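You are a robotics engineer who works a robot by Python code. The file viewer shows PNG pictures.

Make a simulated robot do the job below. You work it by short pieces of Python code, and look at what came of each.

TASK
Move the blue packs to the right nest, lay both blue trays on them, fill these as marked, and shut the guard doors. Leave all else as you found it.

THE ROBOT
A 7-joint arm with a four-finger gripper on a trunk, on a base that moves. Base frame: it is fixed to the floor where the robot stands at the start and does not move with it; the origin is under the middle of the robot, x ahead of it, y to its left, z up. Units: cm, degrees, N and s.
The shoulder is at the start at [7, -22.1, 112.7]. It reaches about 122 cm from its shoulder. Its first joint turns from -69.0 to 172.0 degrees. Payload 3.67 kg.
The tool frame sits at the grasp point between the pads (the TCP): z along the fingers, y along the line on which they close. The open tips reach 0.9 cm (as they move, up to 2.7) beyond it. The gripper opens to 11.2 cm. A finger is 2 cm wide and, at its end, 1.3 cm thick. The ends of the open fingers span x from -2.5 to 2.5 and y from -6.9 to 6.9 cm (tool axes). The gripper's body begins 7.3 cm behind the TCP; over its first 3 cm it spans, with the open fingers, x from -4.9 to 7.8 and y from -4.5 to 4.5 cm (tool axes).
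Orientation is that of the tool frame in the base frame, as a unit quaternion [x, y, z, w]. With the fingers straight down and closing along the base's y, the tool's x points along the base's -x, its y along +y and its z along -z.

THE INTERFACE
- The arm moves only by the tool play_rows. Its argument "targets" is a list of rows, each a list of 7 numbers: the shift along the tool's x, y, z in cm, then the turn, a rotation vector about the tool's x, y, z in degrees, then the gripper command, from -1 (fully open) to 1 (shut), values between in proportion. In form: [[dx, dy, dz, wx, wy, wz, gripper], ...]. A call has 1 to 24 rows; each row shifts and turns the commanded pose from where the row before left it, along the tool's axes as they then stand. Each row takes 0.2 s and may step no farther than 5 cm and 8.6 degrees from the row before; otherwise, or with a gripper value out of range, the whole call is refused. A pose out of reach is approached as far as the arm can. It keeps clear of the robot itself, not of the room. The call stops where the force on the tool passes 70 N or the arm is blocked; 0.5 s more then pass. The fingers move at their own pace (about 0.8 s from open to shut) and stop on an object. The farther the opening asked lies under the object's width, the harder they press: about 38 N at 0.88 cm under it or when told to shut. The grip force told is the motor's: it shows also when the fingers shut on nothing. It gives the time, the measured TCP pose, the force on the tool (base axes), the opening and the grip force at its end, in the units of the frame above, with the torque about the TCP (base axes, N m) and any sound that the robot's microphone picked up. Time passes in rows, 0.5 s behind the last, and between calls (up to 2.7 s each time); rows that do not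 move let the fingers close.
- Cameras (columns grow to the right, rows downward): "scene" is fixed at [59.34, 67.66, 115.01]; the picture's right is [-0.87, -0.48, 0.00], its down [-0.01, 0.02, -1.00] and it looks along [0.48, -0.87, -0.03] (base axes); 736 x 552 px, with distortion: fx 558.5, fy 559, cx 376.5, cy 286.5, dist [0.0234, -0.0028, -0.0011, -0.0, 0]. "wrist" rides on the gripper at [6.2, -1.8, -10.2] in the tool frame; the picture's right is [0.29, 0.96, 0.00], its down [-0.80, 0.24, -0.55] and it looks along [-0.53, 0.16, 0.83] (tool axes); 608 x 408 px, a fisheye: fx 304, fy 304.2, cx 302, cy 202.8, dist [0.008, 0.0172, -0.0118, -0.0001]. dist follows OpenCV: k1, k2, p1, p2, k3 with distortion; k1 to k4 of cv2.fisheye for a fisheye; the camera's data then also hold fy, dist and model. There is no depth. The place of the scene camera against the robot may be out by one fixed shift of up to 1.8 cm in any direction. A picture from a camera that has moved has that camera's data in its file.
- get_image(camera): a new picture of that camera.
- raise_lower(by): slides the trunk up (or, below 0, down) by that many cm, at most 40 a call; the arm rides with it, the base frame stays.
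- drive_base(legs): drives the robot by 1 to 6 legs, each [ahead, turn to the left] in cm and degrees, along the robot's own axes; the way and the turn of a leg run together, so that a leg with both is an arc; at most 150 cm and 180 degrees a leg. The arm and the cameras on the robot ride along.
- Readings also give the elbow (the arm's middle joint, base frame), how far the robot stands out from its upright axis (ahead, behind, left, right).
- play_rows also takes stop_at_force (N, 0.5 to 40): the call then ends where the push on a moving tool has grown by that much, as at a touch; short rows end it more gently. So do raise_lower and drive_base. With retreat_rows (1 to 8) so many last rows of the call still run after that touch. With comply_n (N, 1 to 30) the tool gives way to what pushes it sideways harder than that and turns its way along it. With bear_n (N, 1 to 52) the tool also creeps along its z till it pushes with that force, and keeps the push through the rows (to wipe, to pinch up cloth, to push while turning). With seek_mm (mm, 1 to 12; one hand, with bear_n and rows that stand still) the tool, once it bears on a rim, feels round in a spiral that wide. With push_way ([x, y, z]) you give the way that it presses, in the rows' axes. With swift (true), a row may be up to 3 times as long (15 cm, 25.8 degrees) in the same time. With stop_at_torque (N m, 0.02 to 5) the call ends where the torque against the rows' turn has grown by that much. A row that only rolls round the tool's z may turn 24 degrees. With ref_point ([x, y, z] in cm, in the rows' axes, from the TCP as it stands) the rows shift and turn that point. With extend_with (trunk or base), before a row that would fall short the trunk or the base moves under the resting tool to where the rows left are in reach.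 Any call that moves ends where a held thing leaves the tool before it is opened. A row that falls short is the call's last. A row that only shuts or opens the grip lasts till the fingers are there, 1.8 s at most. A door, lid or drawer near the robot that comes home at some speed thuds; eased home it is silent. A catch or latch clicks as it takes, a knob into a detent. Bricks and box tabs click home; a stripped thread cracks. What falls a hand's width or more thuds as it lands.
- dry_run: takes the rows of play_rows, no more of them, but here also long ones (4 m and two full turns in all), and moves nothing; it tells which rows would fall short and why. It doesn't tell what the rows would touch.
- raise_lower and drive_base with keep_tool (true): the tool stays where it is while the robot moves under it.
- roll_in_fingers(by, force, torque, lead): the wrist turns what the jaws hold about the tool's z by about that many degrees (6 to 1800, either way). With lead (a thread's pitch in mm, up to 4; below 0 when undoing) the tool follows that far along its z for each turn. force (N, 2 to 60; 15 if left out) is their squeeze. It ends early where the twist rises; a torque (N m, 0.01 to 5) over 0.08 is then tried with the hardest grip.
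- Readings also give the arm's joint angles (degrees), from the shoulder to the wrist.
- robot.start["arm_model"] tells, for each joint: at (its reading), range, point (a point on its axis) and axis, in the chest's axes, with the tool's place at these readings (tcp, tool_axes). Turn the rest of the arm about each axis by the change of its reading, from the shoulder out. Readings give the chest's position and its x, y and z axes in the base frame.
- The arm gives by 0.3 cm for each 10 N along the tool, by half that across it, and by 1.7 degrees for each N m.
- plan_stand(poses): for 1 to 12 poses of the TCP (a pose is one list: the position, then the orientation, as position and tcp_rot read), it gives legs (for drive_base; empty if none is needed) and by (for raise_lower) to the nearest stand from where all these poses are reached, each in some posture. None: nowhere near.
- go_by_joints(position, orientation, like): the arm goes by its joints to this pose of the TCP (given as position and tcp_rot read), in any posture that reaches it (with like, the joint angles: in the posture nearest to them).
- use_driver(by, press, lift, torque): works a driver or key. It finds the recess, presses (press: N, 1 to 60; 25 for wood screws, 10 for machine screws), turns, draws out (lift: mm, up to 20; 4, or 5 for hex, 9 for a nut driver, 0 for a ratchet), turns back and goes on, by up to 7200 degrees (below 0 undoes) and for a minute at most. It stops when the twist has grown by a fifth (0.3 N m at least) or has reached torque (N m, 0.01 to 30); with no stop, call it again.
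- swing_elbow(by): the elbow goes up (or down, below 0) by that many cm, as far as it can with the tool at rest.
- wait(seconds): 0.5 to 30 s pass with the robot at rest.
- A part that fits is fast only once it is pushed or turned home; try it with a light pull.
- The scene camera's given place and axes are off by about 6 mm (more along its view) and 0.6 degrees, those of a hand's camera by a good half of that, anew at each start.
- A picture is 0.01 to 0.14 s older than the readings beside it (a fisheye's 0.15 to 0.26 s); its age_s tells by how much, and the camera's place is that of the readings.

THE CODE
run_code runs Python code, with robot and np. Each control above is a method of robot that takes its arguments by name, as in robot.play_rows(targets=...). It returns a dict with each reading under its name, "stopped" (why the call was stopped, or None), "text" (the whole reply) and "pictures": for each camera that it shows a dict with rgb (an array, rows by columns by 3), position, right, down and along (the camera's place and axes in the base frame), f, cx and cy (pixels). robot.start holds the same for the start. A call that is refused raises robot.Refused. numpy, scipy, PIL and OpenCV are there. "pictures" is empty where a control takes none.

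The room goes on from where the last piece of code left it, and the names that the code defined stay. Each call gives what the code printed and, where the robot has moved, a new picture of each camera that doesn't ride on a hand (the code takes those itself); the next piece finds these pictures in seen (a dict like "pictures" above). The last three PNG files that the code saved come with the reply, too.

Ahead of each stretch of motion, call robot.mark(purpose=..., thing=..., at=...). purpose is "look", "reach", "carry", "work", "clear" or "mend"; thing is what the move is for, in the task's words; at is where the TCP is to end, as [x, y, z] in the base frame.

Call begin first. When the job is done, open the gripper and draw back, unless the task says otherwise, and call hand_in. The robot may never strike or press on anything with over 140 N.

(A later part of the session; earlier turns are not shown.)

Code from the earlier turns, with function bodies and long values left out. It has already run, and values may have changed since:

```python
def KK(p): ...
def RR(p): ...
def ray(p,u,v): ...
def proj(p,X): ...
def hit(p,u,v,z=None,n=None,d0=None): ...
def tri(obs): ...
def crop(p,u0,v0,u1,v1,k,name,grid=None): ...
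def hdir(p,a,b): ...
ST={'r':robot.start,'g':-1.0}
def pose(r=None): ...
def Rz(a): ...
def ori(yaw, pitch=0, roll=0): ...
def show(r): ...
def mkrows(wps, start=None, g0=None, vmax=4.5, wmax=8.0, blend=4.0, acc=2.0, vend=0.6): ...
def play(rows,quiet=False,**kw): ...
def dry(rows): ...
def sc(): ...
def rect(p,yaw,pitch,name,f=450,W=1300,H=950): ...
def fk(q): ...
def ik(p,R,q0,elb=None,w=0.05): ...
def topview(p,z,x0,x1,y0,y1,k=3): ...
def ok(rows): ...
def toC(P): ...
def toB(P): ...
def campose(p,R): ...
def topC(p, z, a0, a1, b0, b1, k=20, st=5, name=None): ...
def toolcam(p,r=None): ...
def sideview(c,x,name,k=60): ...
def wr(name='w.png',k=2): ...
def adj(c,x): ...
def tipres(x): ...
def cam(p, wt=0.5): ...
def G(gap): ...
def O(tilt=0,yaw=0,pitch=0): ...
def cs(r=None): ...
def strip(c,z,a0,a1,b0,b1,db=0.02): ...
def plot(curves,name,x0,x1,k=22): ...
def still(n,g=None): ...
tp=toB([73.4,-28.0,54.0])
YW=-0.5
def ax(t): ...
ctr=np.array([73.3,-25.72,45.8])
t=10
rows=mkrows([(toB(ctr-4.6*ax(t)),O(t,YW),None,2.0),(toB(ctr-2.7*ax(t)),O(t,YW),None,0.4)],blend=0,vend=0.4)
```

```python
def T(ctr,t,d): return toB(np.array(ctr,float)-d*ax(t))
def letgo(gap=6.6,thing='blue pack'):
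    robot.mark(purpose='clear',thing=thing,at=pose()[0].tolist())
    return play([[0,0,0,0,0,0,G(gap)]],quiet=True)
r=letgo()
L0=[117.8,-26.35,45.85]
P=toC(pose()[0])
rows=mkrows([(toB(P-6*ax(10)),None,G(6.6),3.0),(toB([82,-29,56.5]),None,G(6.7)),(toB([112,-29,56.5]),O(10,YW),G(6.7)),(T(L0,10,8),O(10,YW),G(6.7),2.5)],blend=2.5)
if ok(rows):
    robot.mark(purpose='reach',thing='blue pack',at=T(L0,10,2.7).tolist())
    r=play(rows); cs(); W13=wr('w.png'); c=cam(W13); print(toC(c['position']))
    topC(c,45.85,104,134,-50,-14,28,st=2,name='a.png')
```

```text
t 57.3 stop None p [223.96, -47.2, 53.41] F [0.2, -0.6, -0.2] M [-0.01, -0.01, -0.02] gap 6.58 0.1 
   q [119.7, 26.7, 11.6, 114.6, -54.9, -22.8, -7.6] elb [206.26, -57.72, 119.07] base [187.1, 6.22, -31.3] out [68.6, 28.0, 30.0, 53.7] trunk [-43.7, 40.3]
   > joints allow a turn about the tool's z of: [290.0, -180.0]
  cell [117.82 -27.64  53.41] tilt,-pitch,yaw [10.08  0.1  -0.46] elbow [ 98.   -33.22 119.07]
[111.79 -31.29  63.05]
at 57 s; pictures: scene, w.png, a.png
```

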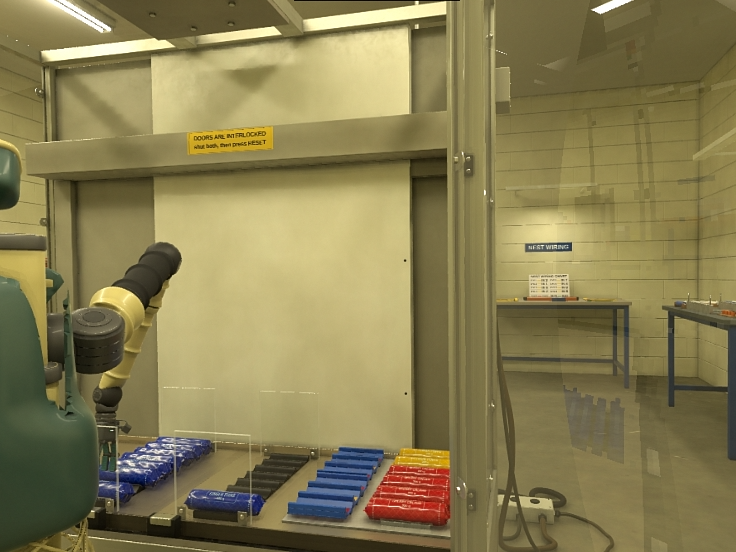

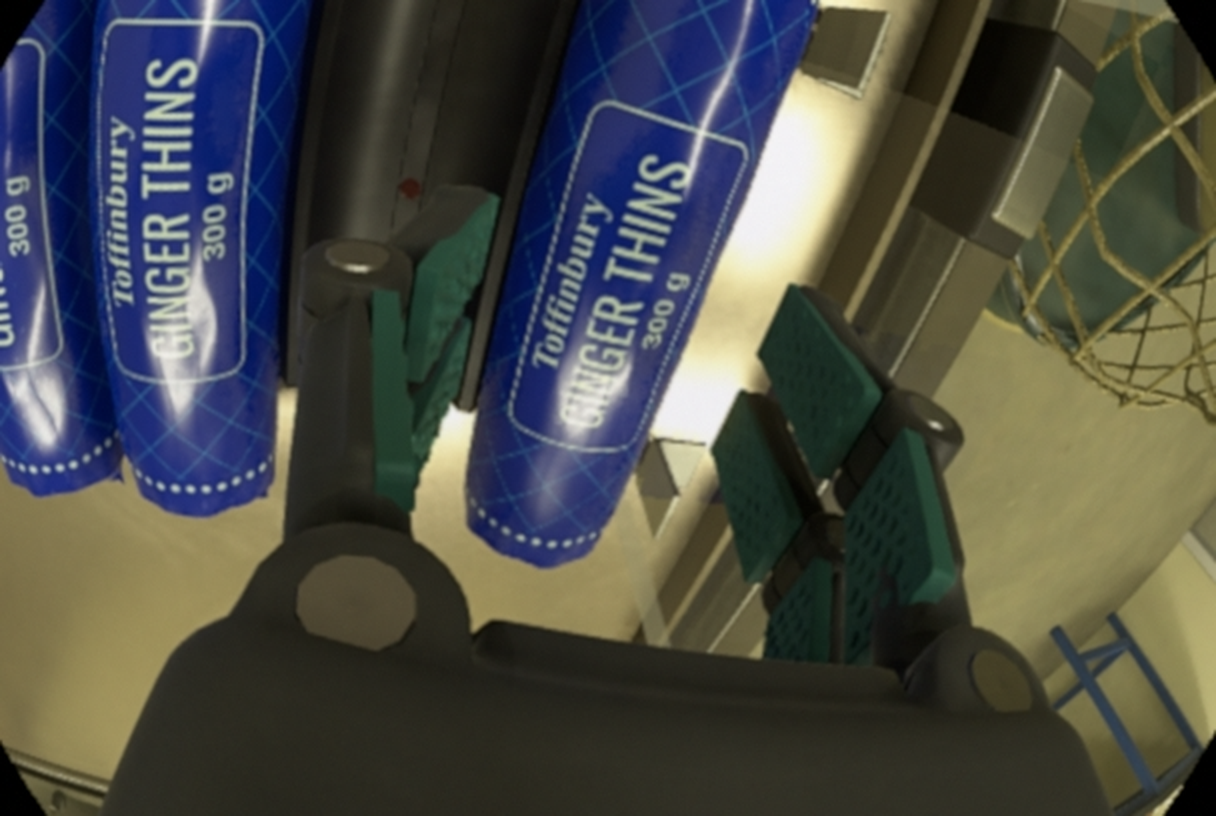

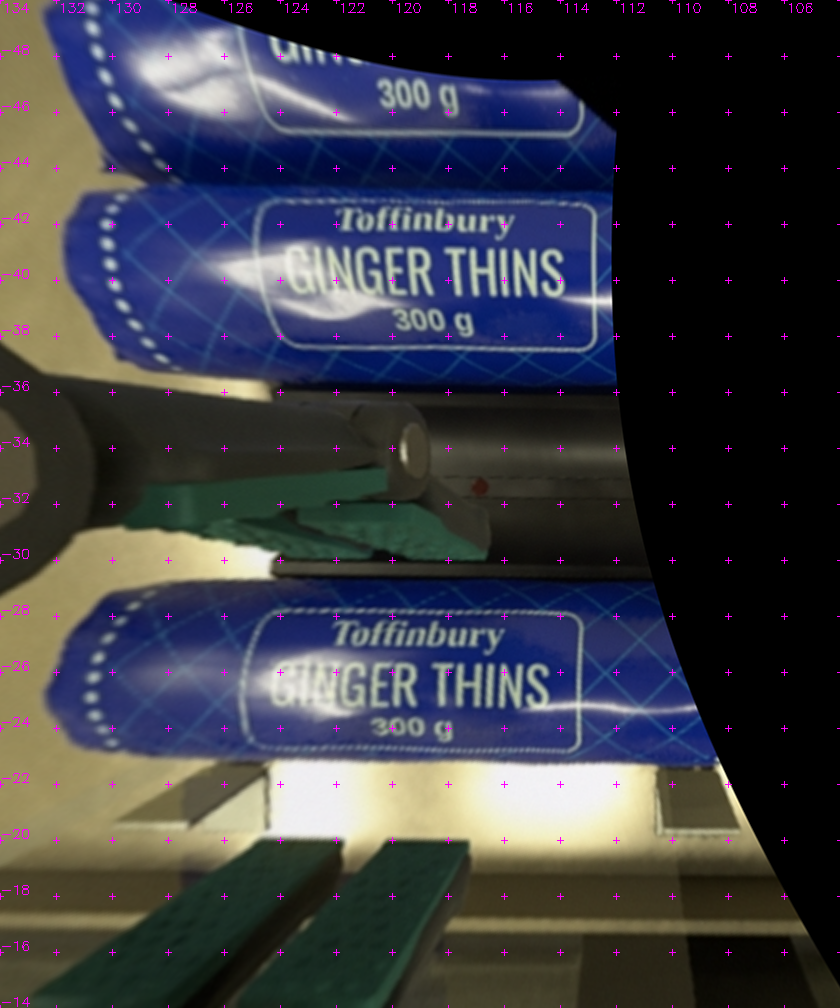

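```python
def Lp(i): return np.array([117.75-0.06*i,-26.25-6.635*i,45.85])
def Rp(i): return np.array([73.3-0.04*i,-25.72-6.635*i,45.85])
def grip(gap=4.9,thing='blue pack'):
    return play([[0,0,0,0,0,0,G(gap)]])
c0=Lp(0)+[0,-0.05,0]
r=play(mkrows([(T(c0,10,5),O(10,YW),None,2.0),(T(c0,10,2.7),O(10,YW),None,0.5)],blend=0,vend=0.4),stop_at_force=8); cs()
if not r['stopped']:
    r=grip(); cs(); W14=wr('w.png')
    rows=mkrows([(T(c0,10,8),None,None,2.5),(toB([110,-30,56]),O(11,YW),None),(toB([79,-35,55.5]),O(18,YW),None),(T(Rp(1)+[0,-0.1,0],18,6.0),O(18,YW),None,2.0)],blend=2.5,acc=1.5)
    if ok(rows):
        robot.mark(purpose='carry',thing='blue pack',at=T(Rp(1),18,2.7).tolist())
        r=play(rows); cs(); W15=wr('w2.png')
```

```text
t 59.7 stop None p [223.65, -46.2, 48.67] F [0.3, 0.3, 0.5] M [0.01, 0.0, 0.01] gap 6.58 0.1 
   q [114.6, 24.0, 10.7, 112.7, -55.8, -18.2, -6.2] elb [209.17, -57.14, 115.54] base [187.1, 6.22, -31.3] out [67.8, 28.0, 30.0, 51.2] trunk [-43.7, 40.3]
   > joints allow a turn about the tool's z of: [290.0, -180.0]
  cell [117.78 -26.59  48.67] tilt,-pitch,yaw [10.08  0.1  -0.46] elbow [100.96 -33.41 115.54]
t 60.2 stop None p [223.81, -46.35, 48.6] F [-1.3, -0.1, 0.1] M [0.08, -0.23, 0.08] gap 6.08 38.0 
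   q [114.7, 24.1, 10.8, 112.7, -55.7, -18.4, -6.3] elb [209.04, -57.24, 115.69] base [187.1, 6.22, -31.3] out [67.8, 28.0, 30.0, 51.4] trunk [-43.7, 40.3]
   > mean force: [-0.64, 0.3, 0.49]
   > joints allow a turn about the tool's z of: [290.0, -180.0]
  cell [117.9  -26.78  48.6 ] tilt,-pitch,yaw [10.19  0.09 -0.46] elbow [100.81 -33.47 115.69]
t 64.5 stop None p [182.76, -65.15, 51.79] F [0.5, 1.2, -3.5] M [-0.02, 0.0, 0.01] gap 6.08 37.7 
   q [153.3, 62.1, -36.8, 113.9, -55.4, -33.7, -54.2] elb [168.33, -63.11, 117.96] base [187.1, 6.22, -31.3] out [43.9, 28.0, 30.0, 78.3] trunk [-43.7, 40.3]
   > joints allow a turn about the tool's z of: [330.0, -120.0]
  cell [ 73.38 -34.31  51.79] tilt,-pitch,yaw [17.77  0.17 -0.44] elbow [ 59.97 -28.61 117.96]
at 65 s; pictures: scene, w.png, w2.png
```

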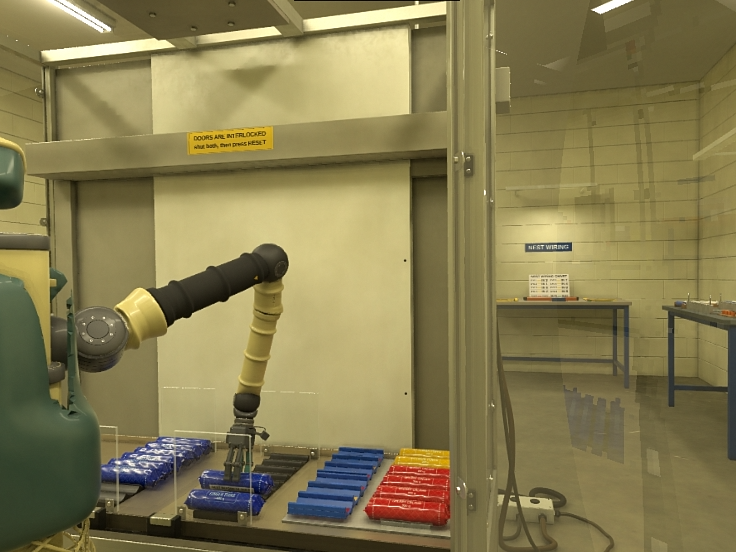

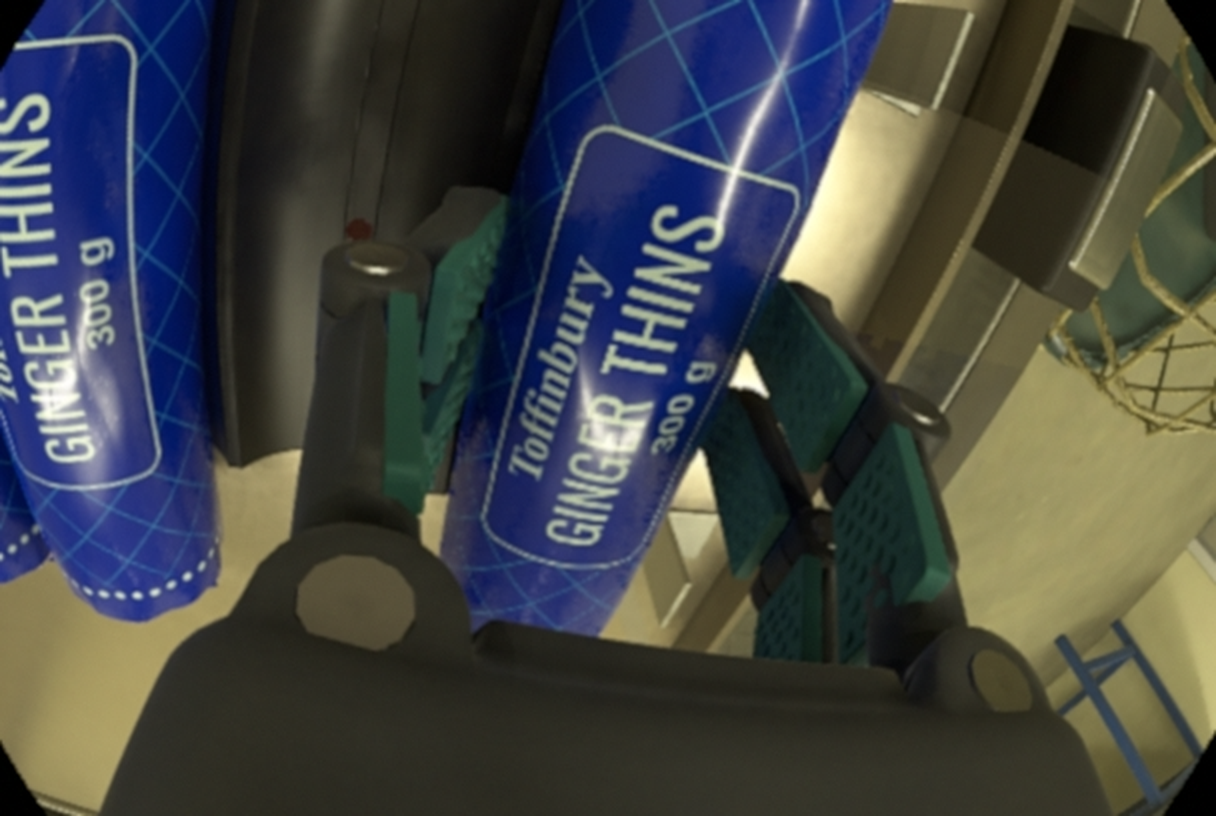

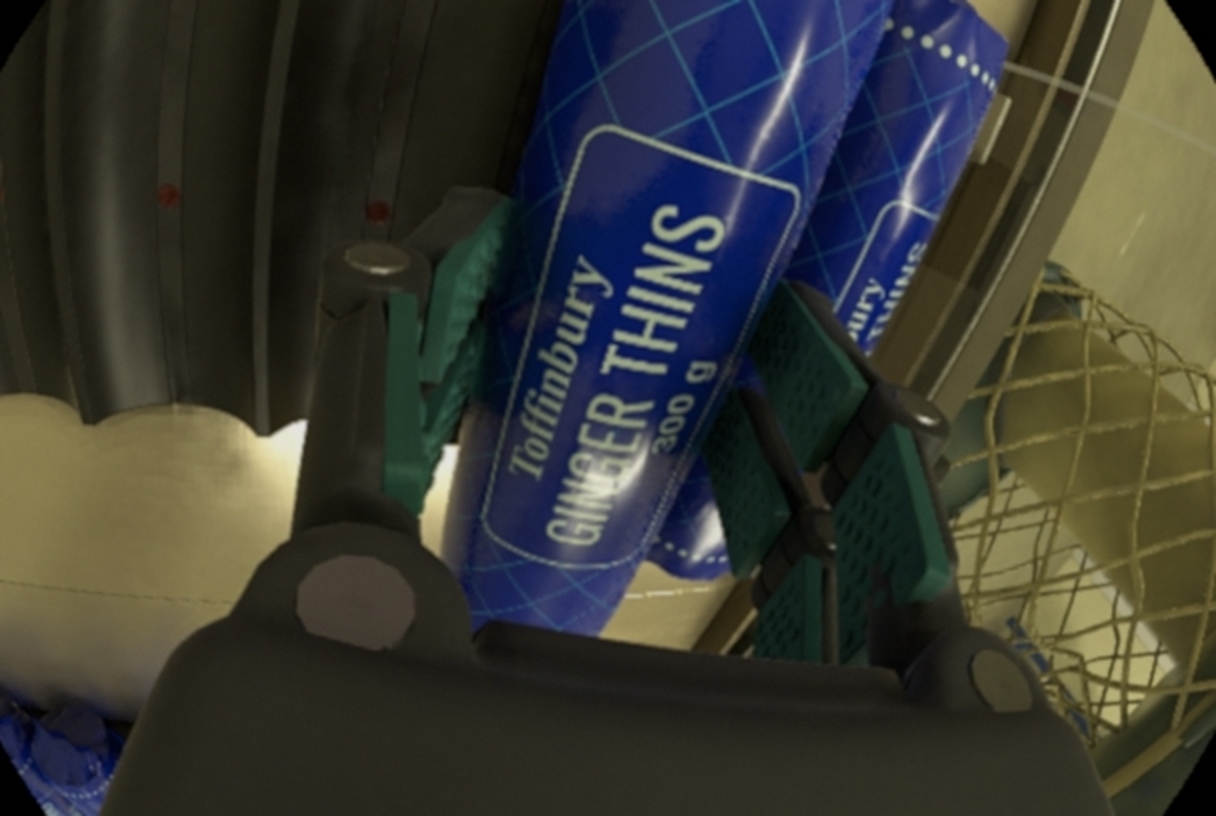

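```python
c1=Rp(1)+[0,-0.05,0]
r=play(mkrows([(T(c1,18,4),O(18,YW),None,1.5),(T(c1,18,2.55),O(18,YW),None,0.4)],blend=0,vend=0.4),stop_at_force=5); cs()
W16=wr('w.png')
d=np.dot(toC(pose()[0])-c1,-ax(18)); print('depth',d)
if d<3.5:
    letgo(6.6)
    P=toC(pose()[0]); c2=Lp(2)+[0,0.15,0]
    rows=mkrows([(toB(P-5.5*ax(18)),None,G(6.6),3.0),(toB([82,-35.5,56]),O(12,YW),G(6.6)),(toB([112,-36.5,56]),O(-16,YW),G(6.6)),(T(c2,-18,7.5),O(-18,YW),G(6.6),2.5)],blend=2.5)
    if ok(rows):
        robot.mark(purpose='reach',thing='blue pack',at=T(c2,-18,2.8).tolist())
        r=play(rows); cs(); W17=wr('w2.png'); c=cam(W17); print(toC(c['position']))
        topC(c,45.85,104,134,-62,-26,28,st=2,name='a.png')
```

```text
t 67.0 stop stopped in row 6: the force on the tool changed by as much as was asked; the commanded pose now lies on the row's line, as far along as the tool got p [182.12, -64.06, 48.52] F [0.1, -0.6, -0.1] M [-0.07, 0.19, 0.07] gap 6.08 37.5 
   q [148.5, 64.8, -34.1, 112.6, -57.7, -31.7, -53.1] elb [168.17, -64.1, 114.52] base [187.1, 6.22, -31.3] out [42.8, 28.0, 30.0, 78.3] trunk [-43.9, 40.1]
   > joints allow a turn about the tool's z of: [330.0, -120.0]
   > stopped in row 6: the force on the tool changed by as much as was asked; the commanded pose now lies on the row's line, as far along as the tool got
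  cell [ 73.04 -33.09  48.52] tilt,-pitch,yaw [17.75  0.04 -0.34] elbow [ 59.56 -29.52 114.52]
depth 2.7518486156724102
t 72.2 stop None p [226.4, -56.28, 53.11] F [-0.5, 1.5, 0.1] M [0.01, 0.01, 0.0] gap 6.57 0.0 
   q [117.2, -10.4, -15.3, 115.2, -29.2, 10.7, -12.3] elb [226.3, -33.54, 119.48] base [187.1, 6.22, -31.3] out [71.3, 28.0, 30.0, 38.6] trunk [-43.9, 40.1]
   > joints allow a turn about the tool's z of: [320.0, -200.0]
  cell [117.83 -37.04  53.11] tilt,-pitch,yaw [-17.9   -0.26  -0.42] elbow [123.62 -15.05 119.48]
[111.69 -35.75  63.35]
at 72 s; pictures: scene, w.png, w2.png, a.png
```

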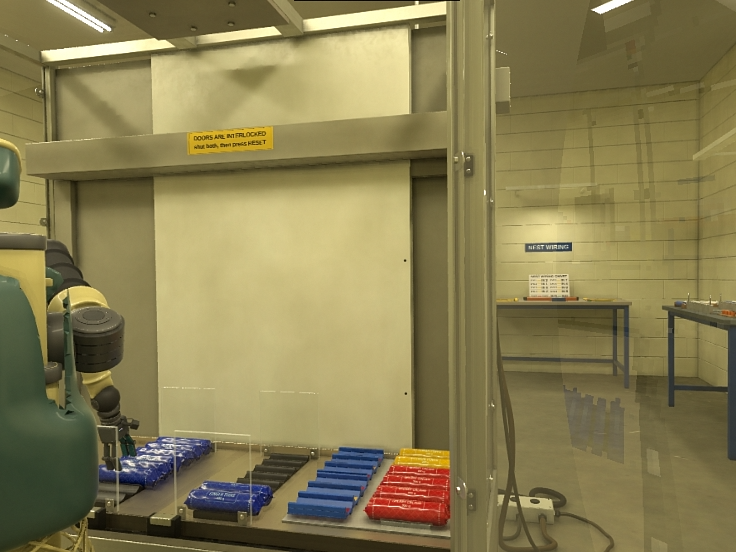

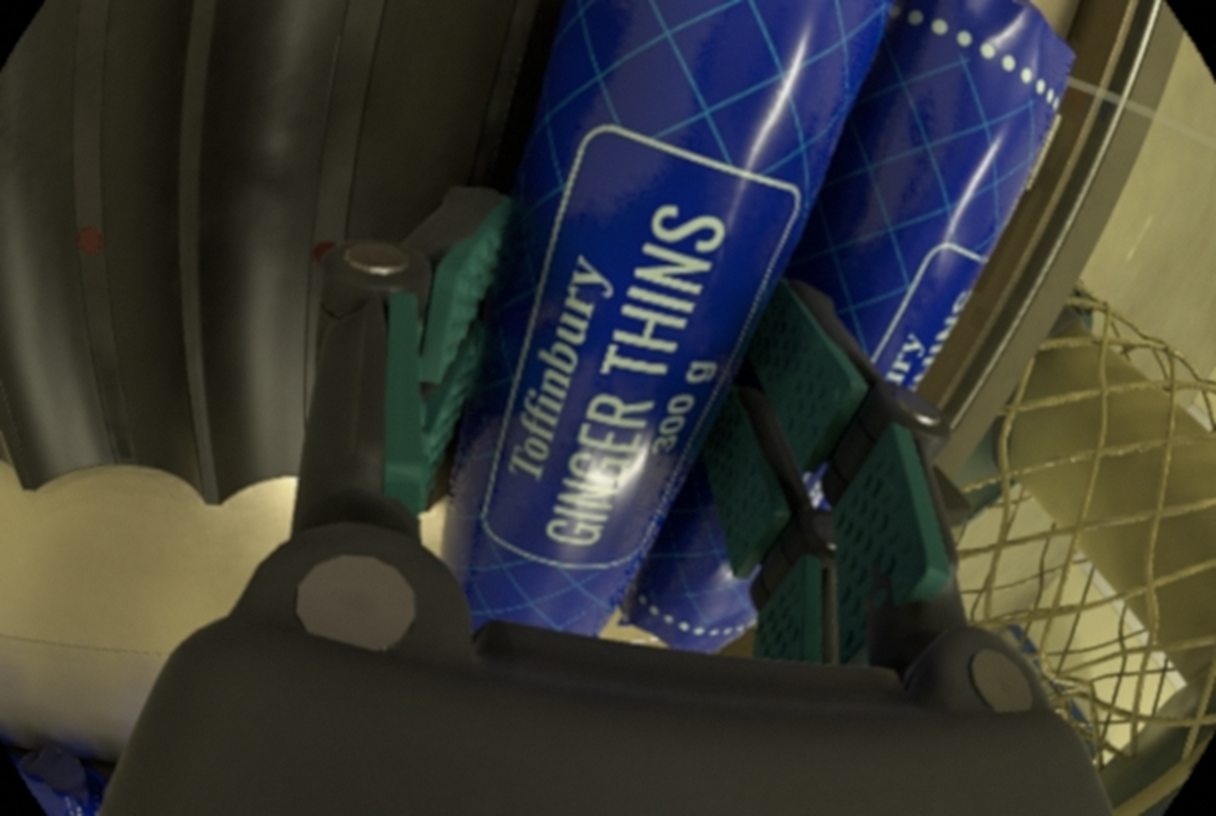

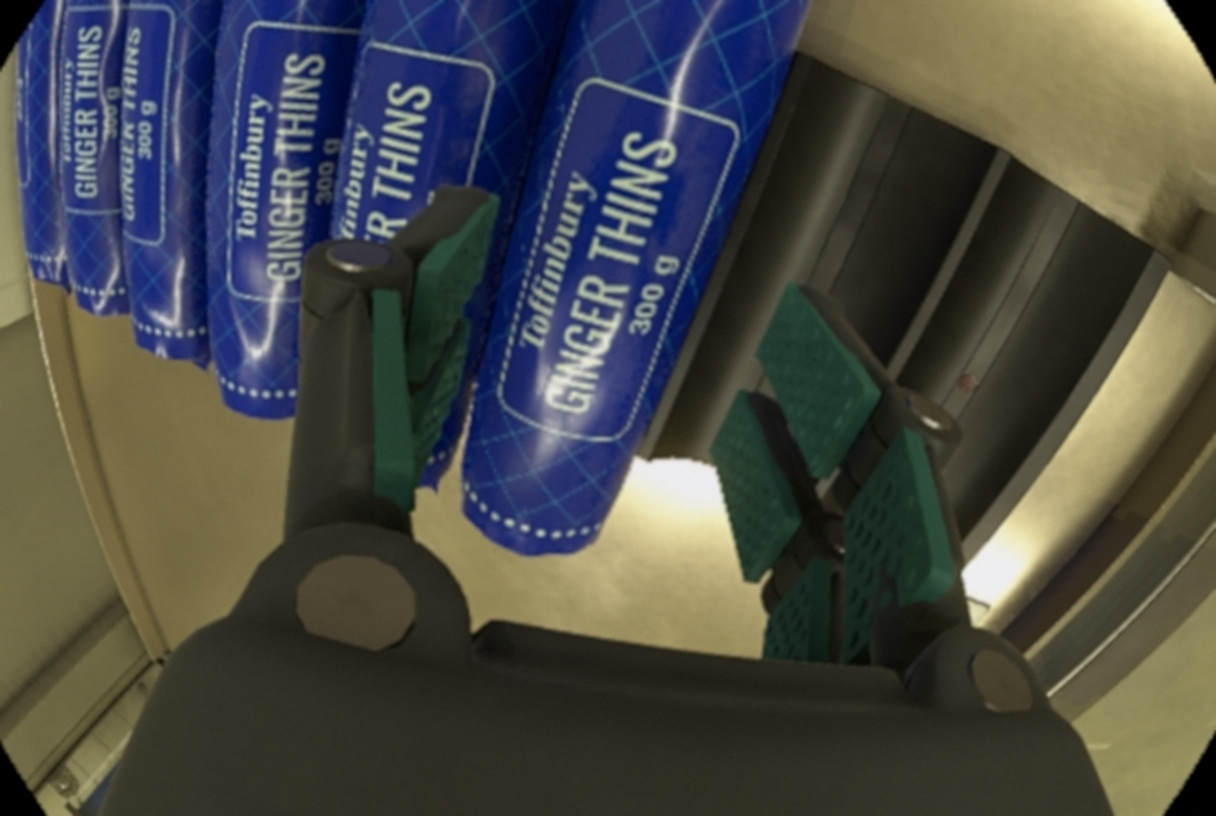

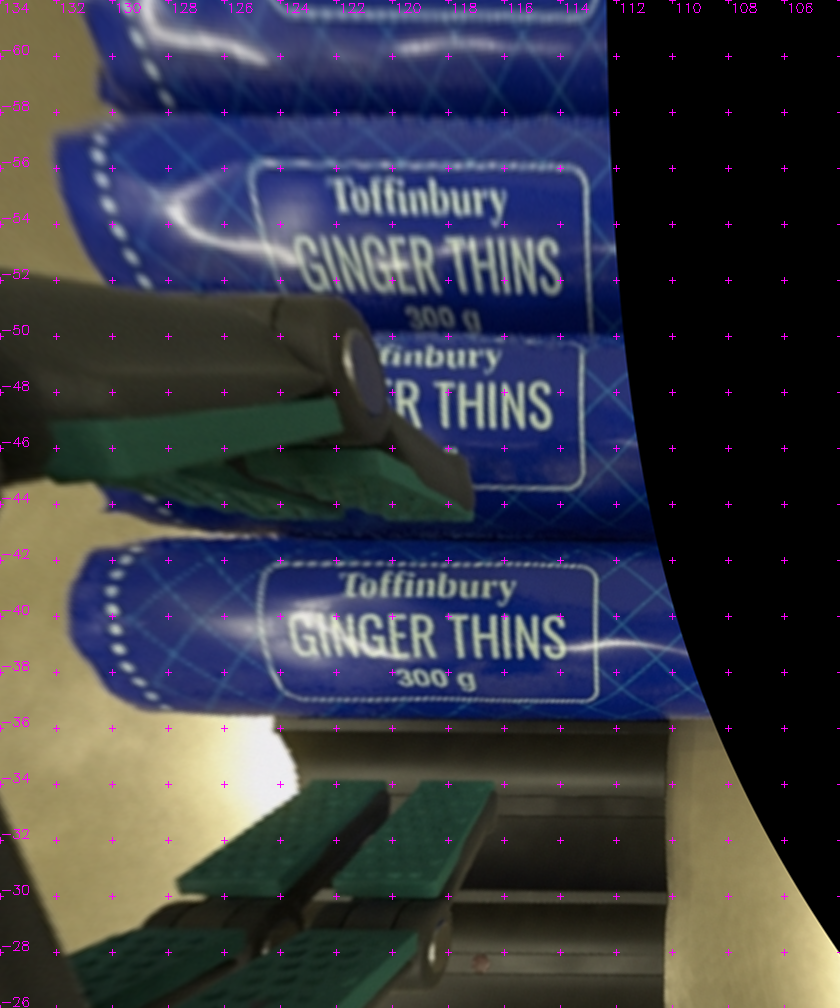

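```python
DEP=2.85
def down(ctr,t,d,F):
    r=play(mkrows([(T(ctr,t,d+1.3),O(t,YW),None,1.5),(T(ctr,t,d),O(t,YW),None,0.5)],blend=0,vend=0.4),stop_at_force=F,quiet=True)
    dd=float(np.dot(toC(pose()[0])-ctr,-ax(t))); print('depth %.2f'%dd,'F',r['wrist_force'],'q',r['joint angles']); return r,dd
c2=Lp(2)+[0,0.18,0]
r,dd=down(c2,-18,DEP,12)
if dd<3.3:
    r=grip(); cs(); W18=wr('w.png')
    rows=mkrows([(T(Lp(2),-18,7.5),None,None,2.5),(toB([110,-38,55.5]),O(-13,YW),None),(toB([80,-41.5,55]),O(17,YW),None),(T(Rp(2)+[0,-0.1,0],18,5.2),O(18,YW),None,2.0)],blend=2.5,acc=1.5)
    if ok(rows):
        robot.mark(purpose='carry',thing='blue pack',at=T(Rp(2),18,2.8).tolist())
        r=play(rows); cs()
        if not r['stopped'] and r['finger_gap']>5.5:
            r,dd=down(Rp(2)+[0,-0.05,0],18,DEP-0.2,5); cs(); W19=wr('w2.png')
```

```text
depth 2.84 F [0.3, 0.0, 0.0] q [111.7, -10.1, -16.7, 111.0, -28.3, 11.6, -12.3]
t 75.2 stop None p [226.35, -57.78, 48.76] F [-0.4, -1.5, 1.6] M [-0.02, -0.32, -0.1] gap 6.04 37.7 
   q [111.8, -10.1, -16.7, 111.1, -28.3, 11.7, -12.3] elb [227.59, -34.75, 115.05] base [187.1, 6.22, -31.3] out [72.0, 28.0, 30.0, 39.7] trunk [-43.9, 40.1]
   > mean force: [0.41, -0.8, 1.31]
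   > joints allow a turn about the tool's z of: [320.0, -200.0]
  cell [117.39 -38.47  48.76] tilt,-pitch,yaw [-18.06   0.21  -0.5 ] elbow [124.55 -16.55 115.05]
t 79.8 stop None p [184.45, -71.01, 50.75] F [0.5, 0.0, -2.7] M [-0.06, 0.0, 0.0] gap 6.04 38.3 
   q [143.0, 59.9, -29.3, 105.3, -42.1, -35.4, -65.5] elb [172.53, -64.59, 116.52] base [187.1, 6.22, -31.3] out [49.0, 28.0, 30.0, 79.7] trunk [-43.9, 40.1]
   > joints allow a turn about the tool's z of: [320.0, -120.0]
  cell [ 73.5  -40.41  50.75] tilt,-pitch,yaw [17.95 -0.2  -0.49] elbow [ 63.64 -31.12 116.52]
t 81.5 stop stopped in row 4: the force on the tool changed by as much as was asked; the commanded pose now lies on the row's line, as far along as the tool got p [184.05, -70.6, 48.81] F [-0.2, 0.3, -4.1] M [-0.05, -0.04, -0.01] gap 6.04 37.3 
   q [139.9, 61.7, -27.2, 103.9, -42.9, -34.6, -65.7] elb [172.37, -65.05, 114.9] base [187.1, 6.22, -31.3] out [48.5, 28.0, 30.0, 79.7] trunk [-43.9, 40.1]
   > joints allow a turn about the tool's z of: [320.0, -120.0]
   > stopped in row 4: the force on the tool changed by as much as was asked; the commanded pose now lies on the row's line, as far along as the tool got
depth 3.08 F [-0.2, 0.3, -4.1] q [139.9, 61.7, -27.2, 103.9, -42.9, -34.6, -65.7]
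  cell [ 73.22 -39.91  48.81] tilt,-pitch,yaw [17.95 -0.2  -0.49] elbow [ 63.37 -31.53 114.9 ]
at 81 s; pictures: scene, w.png, w2.png
```

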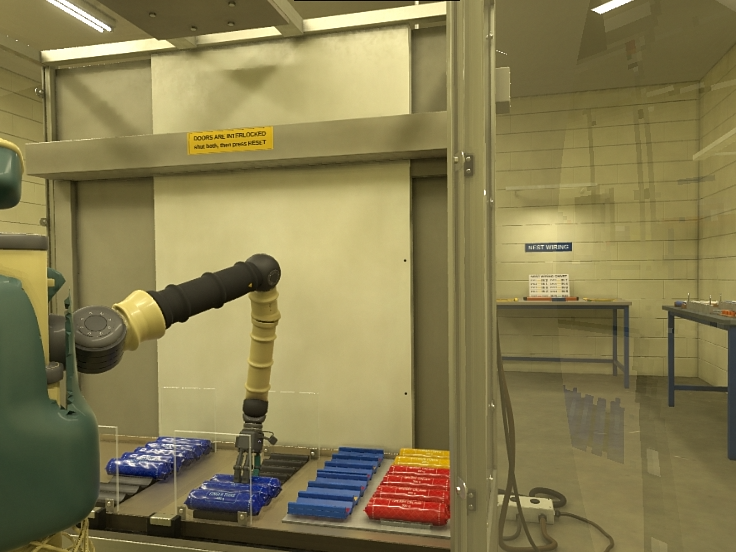

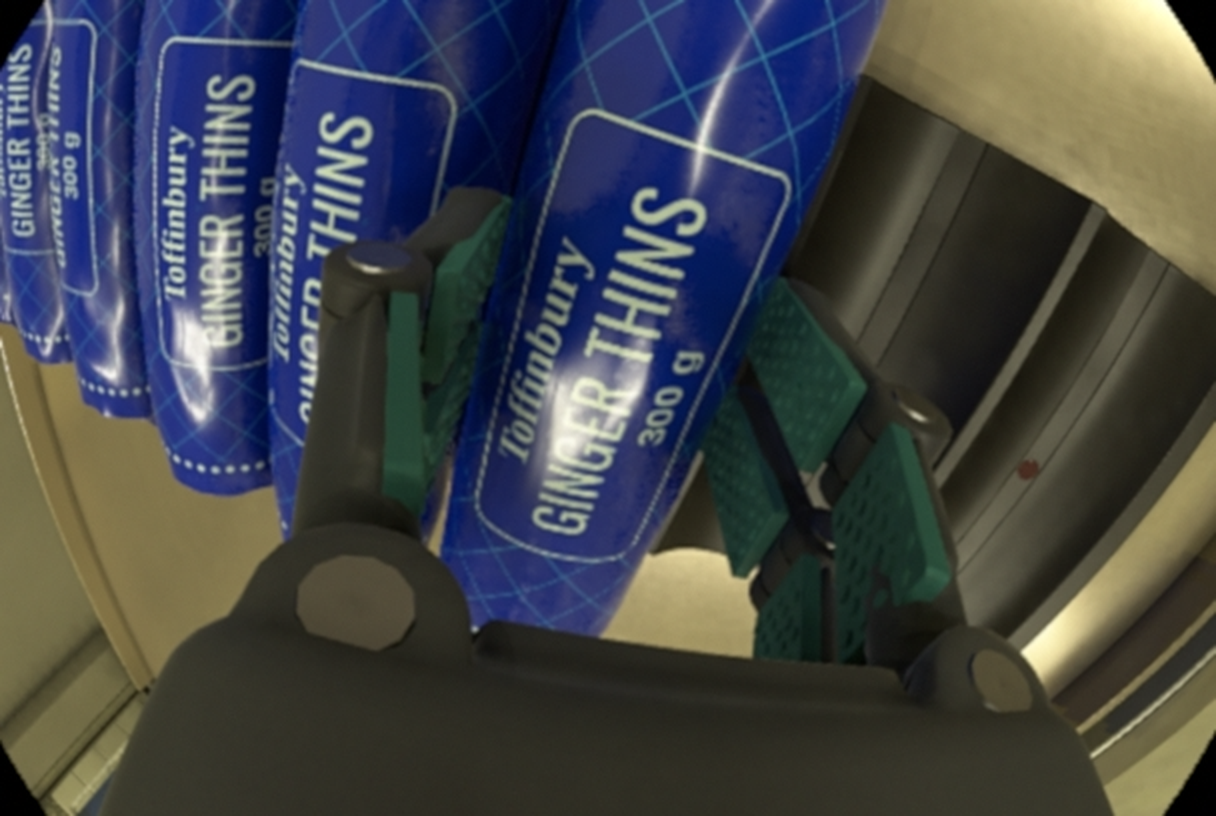

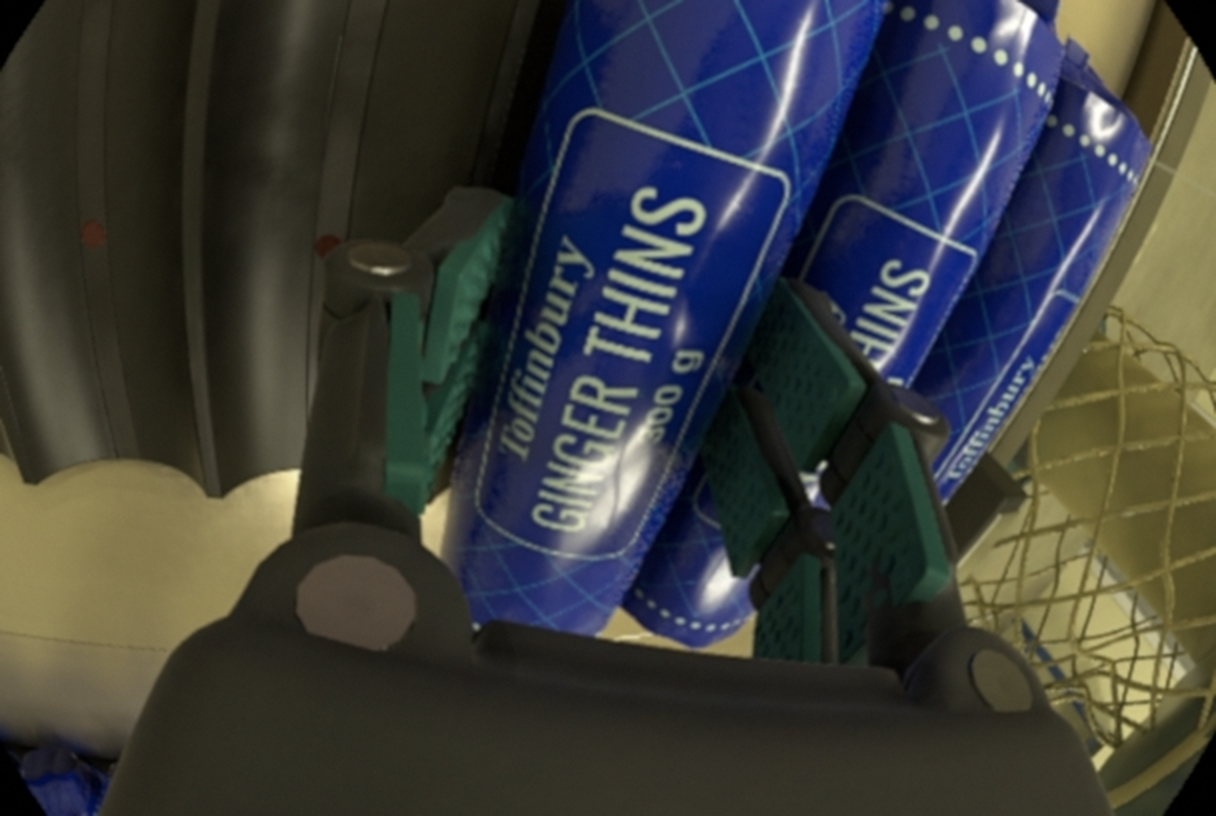

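```python
def cycle(i,j,tprev,tp=-18,tq=18,dep=DEP,off=0.18,gap=6.6,place=True):
    letgo(6.6)
    P=toC(pose()[0]); cg=Lp(i)+[0,off,0]; H=toC(T(cg,tp,7.5))
    up=P-5.5*ax(tprev)
    rows=mkrows([(toB(up),None,G(6.6),3.0),(toB([82,up[1]+(H[1]-up[1])*0.2,56]),O(tprev+(tp-tprev)*0.18,YW),G(gap)),(toB([112,H[1]+0.3,55.5]),O(tp+(tprev-tp)*0.04,YW),G(gap)),(toB(H),O(tp,YW),G(gap),3.0),(T(cg,tp,dep+1.2),O(tp,YW),G(gap),2.0),(T(cg,tp,dep),O(tp,YW),G(gap),0.7)],blend=2.0,vend=0.4)
    if not ok(rows): return False
    robot.mark(purpose='reach',thing='blue pack',at=T(cg,tp,dep).tolist())
    r=play(rows); cs(); print(len(rows),'rows')
    dd=float(np.dot(toC(pose()[0])-cg,-ax(tp)))
    if r['stopped'] or dd>dep+0.5 or np.linalg.norm(r['wrist_force'])>12: wr('w.png'); return False
    r=play([[0,0,0,0,0,0,G(4.9)]],quiet=True); print('grip',r['finger_gap'],r['finger_force'],r['wrist_force']); wr('w.png')
    if r['finger_gap']<5.7: return False
    cq=Rp(j)+[0,-0.05*np.sign(tq),0]; U=toC(T(Lp(i),tp,7.5)); V=toC(T(cq,tq,7.5)); dq=dep+0.08 if place else dep+2.5
    rows=mkrows([(toB(U),None,None,2.5),(toB([110,U[1]+(V[1]-U[1])*0.15,55.5]),O(tp+(tq-tp)*0.14,YW),None),(toB([80,V[1],55.5]),O(tq+(tp-tq)*0.03,YW),None),(toB(V),O(tq,YW),None,3.0),(T(cq,tq,dq+1.2),O(tq,YW),None,2.0),(T(cq,tq,dq),O(tq,YW),None,0.6)],blend=2.0,acc=1.5,vend=0.3)
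    if not ok(rows): return False
    robot.mark(purpose='carry',thing='blue pack',at=T(cq,tq,dep).tolist())
    r=play(rows); cs(); print(len(rows),'rows','depth',float(np.dot(toC(pose()[0])-cq,-ax(tq)))); wr('w2.png')
    return not r['stopped'] and r['finger_gap']>5.5
print(cycle(3,3,18))
```

```text
t 86.7 stop None p [228.22, -64.17, 48.85] F [-0.3, -0.3, 1.0] M [-0.07, -0.01, -0.01] gap 6.61 0.0 
   q [112.1, -1.0, -14.5, 103.8, -22.7, 5.5, -25.4] elb [223.95, -42.09, 115.47] base [187.1, 6.22, -31.3] out [77.0, 28.0, 30.0, 44.3] trunk [-43.9, 40.1]
   > joints allow a turn about the tool's z of: [330.0, -210.0]
  cell [117.54 -45.13  48.85] tilt,-pitch,yaw [-18.13  -0.29  -0.76] elbow [119.13 -22.7  115.47]
17 rows
grip 5.94 37.0 [-0.2, -0.7, 2.1]
t 91.3 stop None p [185.75, -77.11, 48.97] F [-1.0, -1.0, -0.1] M [-0.02, -0.26, -0.12] gap 5.9 36.3 
   q [136.5, 62.2, -21.5, 95.9, -40.1, -40.5, -68.6] elb [173.21, -65.92, 113.44] base [187.1, 6.22, -31.3] out [53.4, 28.0, 30.0, 82.7] trunk [-43.9, 40.1]
   > joints allow a turn about the tool's z of: [320.0, -120.0]
  cell [ 73.17 -46.64  48.97] tilt,-pitch,yaw [17.61 -0.19 -0.26] elbow [ 63.96 -32.58 113.44]
18 rows depth 3.2647558753665384
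True
at 91 s; pictures: scene, w.png, w2.png
```

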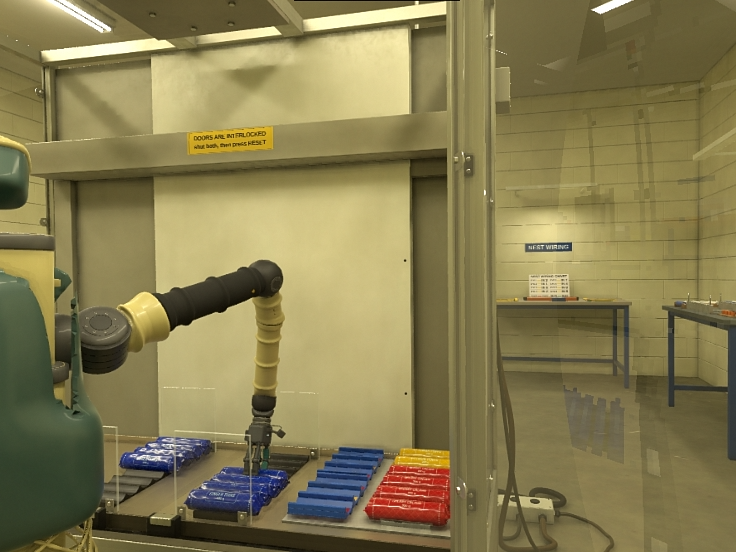

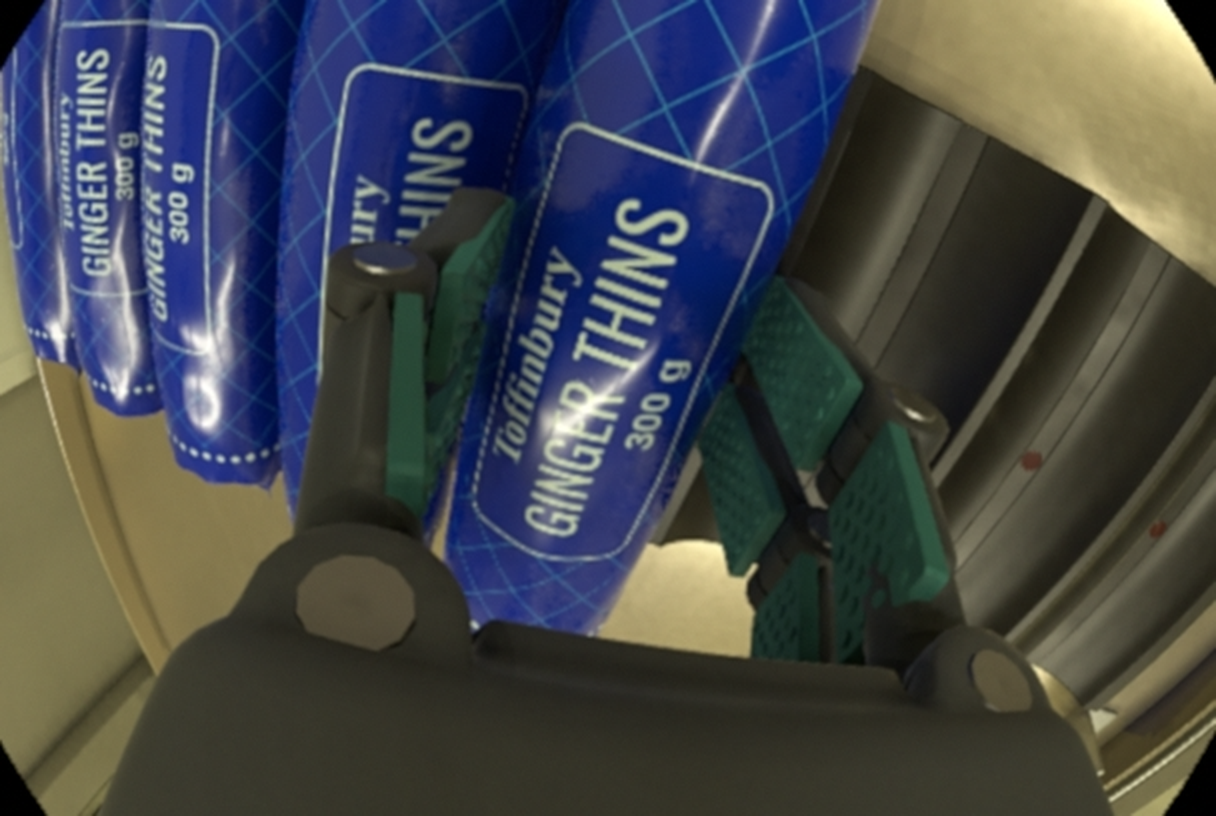

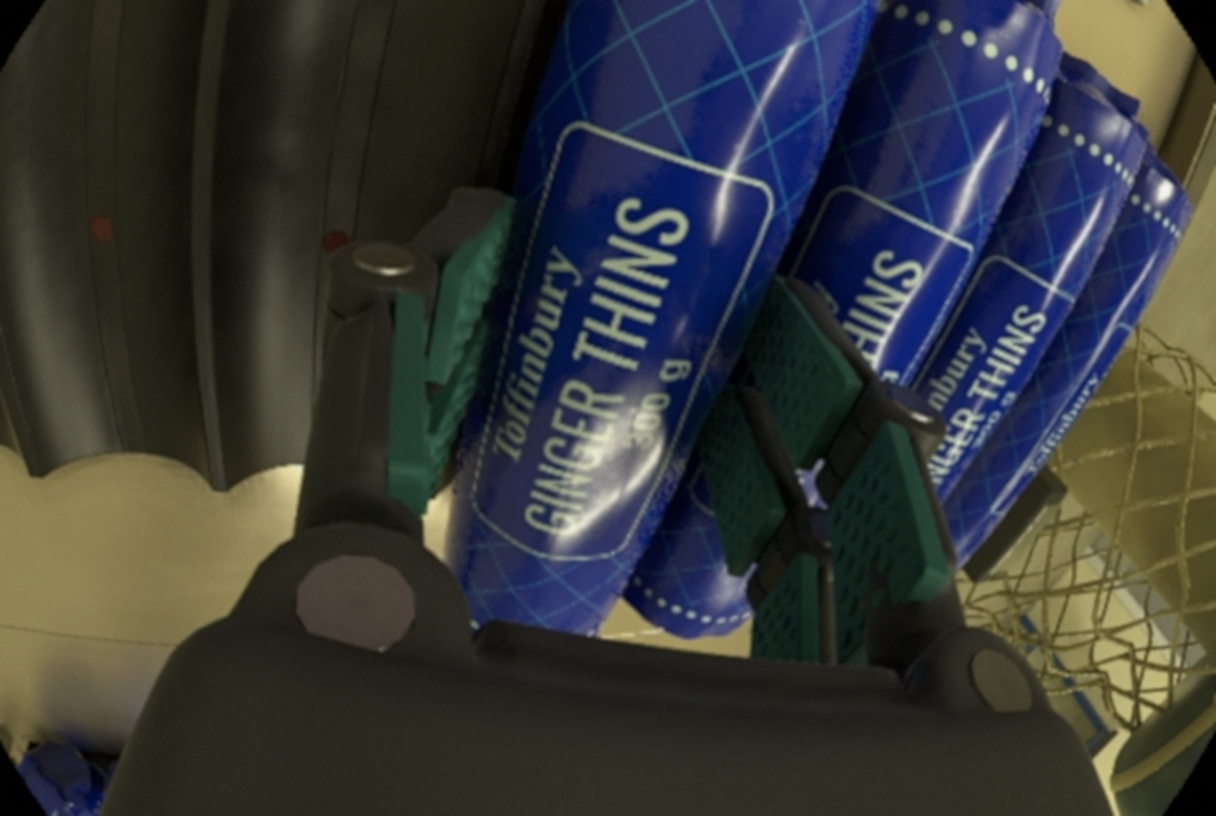

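```python
a=cycle(4,4,18,dep=2.7); print(a)
if a: print(cycle(5,5,18,dep=2.7))
```

```text
t 97.5 stop None p [229.82, -70.48, 48.54] F [0.0, -0.4, 1.2] M [0.07, 0.04, 0.03] gap 6.57 0.8 
   q [110.6, 5.8, -12.8, 95.2, -28.2, -1.0, -26.1] elb [220.63, -47.31, 113.98] base [187.1, 6.22, -31.3] out [81.7, 28.0, 30.0, 49.0] trunk [-43.9, 40.1]
   > joints allow a turn about the tool's z of: [300.0, -280.0]
  cell [117.46 -51.64  48.54] tilt,-pitch,yaw [-17.96   0.09  -0.48] elbow [114.58 -26.88 113.98]
17 rows
grip 6.13 37.5 [2.6, -1.7, 5.1]
t 102.8 stop None p [187.53, -83.33, 48.54] F [-0.2, -1.3, -1.9] M [-0.02, -0.12, 0.0] gap 6.13 37.7 
   q [128.0, 63.0, -12.0, 84.9, -37.0, -48.2, -72.2] elb [174.8, -66.76, 110.5] base [187.1, 6.22, -31.3] out [58.7, 28.0, 30.0, 87.6] trunk [-43.9, 40.1]
   > joints allow a turn about the tool's z of: [310.0, -110.0]
  cell [ 73.28 -53.11  48.54] tilt,-pitch,yaw [18.56 -0.03 -0.57] elbow [ 65.27 -33.81 110.5 ]
18 rows depth 2.8044295189542785
True
t 107.6 stop None p [231.72, -76.9, 48.35] F [-0.2, -2.8, 4.3] M [-0.33, 0.0, -0.14] gap 6.66 1.6 
   q [109.1, 12.5, -9.5, 86.2, -33.0, -7.7, -27.7] elb [217.39, -51.68, 112.22] base [187.1, 6.22, -31.3] out [86.5, 28.0, 30.0, 53.4] trunk [-43.9, 40.1]
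   > joints allow a turn about the tool's z of: [290.0, -170.0]
  cell [117.63 -58.33  48.35] tilt,-pitch,yaw [-18.44   0.05  -0.34] elbow [110.32 -30.26 112.22]
17 rows
grip 6.17 38.3 [-0.1, -5.7, 5.1]
t 113.0 stop None p [189.15, -89.96, 48.44] F [0.1, 0.4, -3.2] M [-0.03, 0.0, -0.01] gap 6.17 37.3 
   q [119.1, 62.7, -2.8, 73.4, -34.3, -54.7, -76.3] elb [176.93, -67.69, 107.23] base [187.1, 6.21, -31.3] out [63.5, 28.0, 30.1, 92.7] trunk [-43.9, 40.1]
   > joints allow a turn about the tool's z of: [300.0, -100.0]
  cell [ 73.13 -59.93  48.44] tilt,-pitch,yaw [18.23  0.07 -0.21] elbow [ 67.09 -35.26 107.23]
18 rows depth 2.7675349687825714
True
at 113 s; pictures: scene, w.png, w2.png
```

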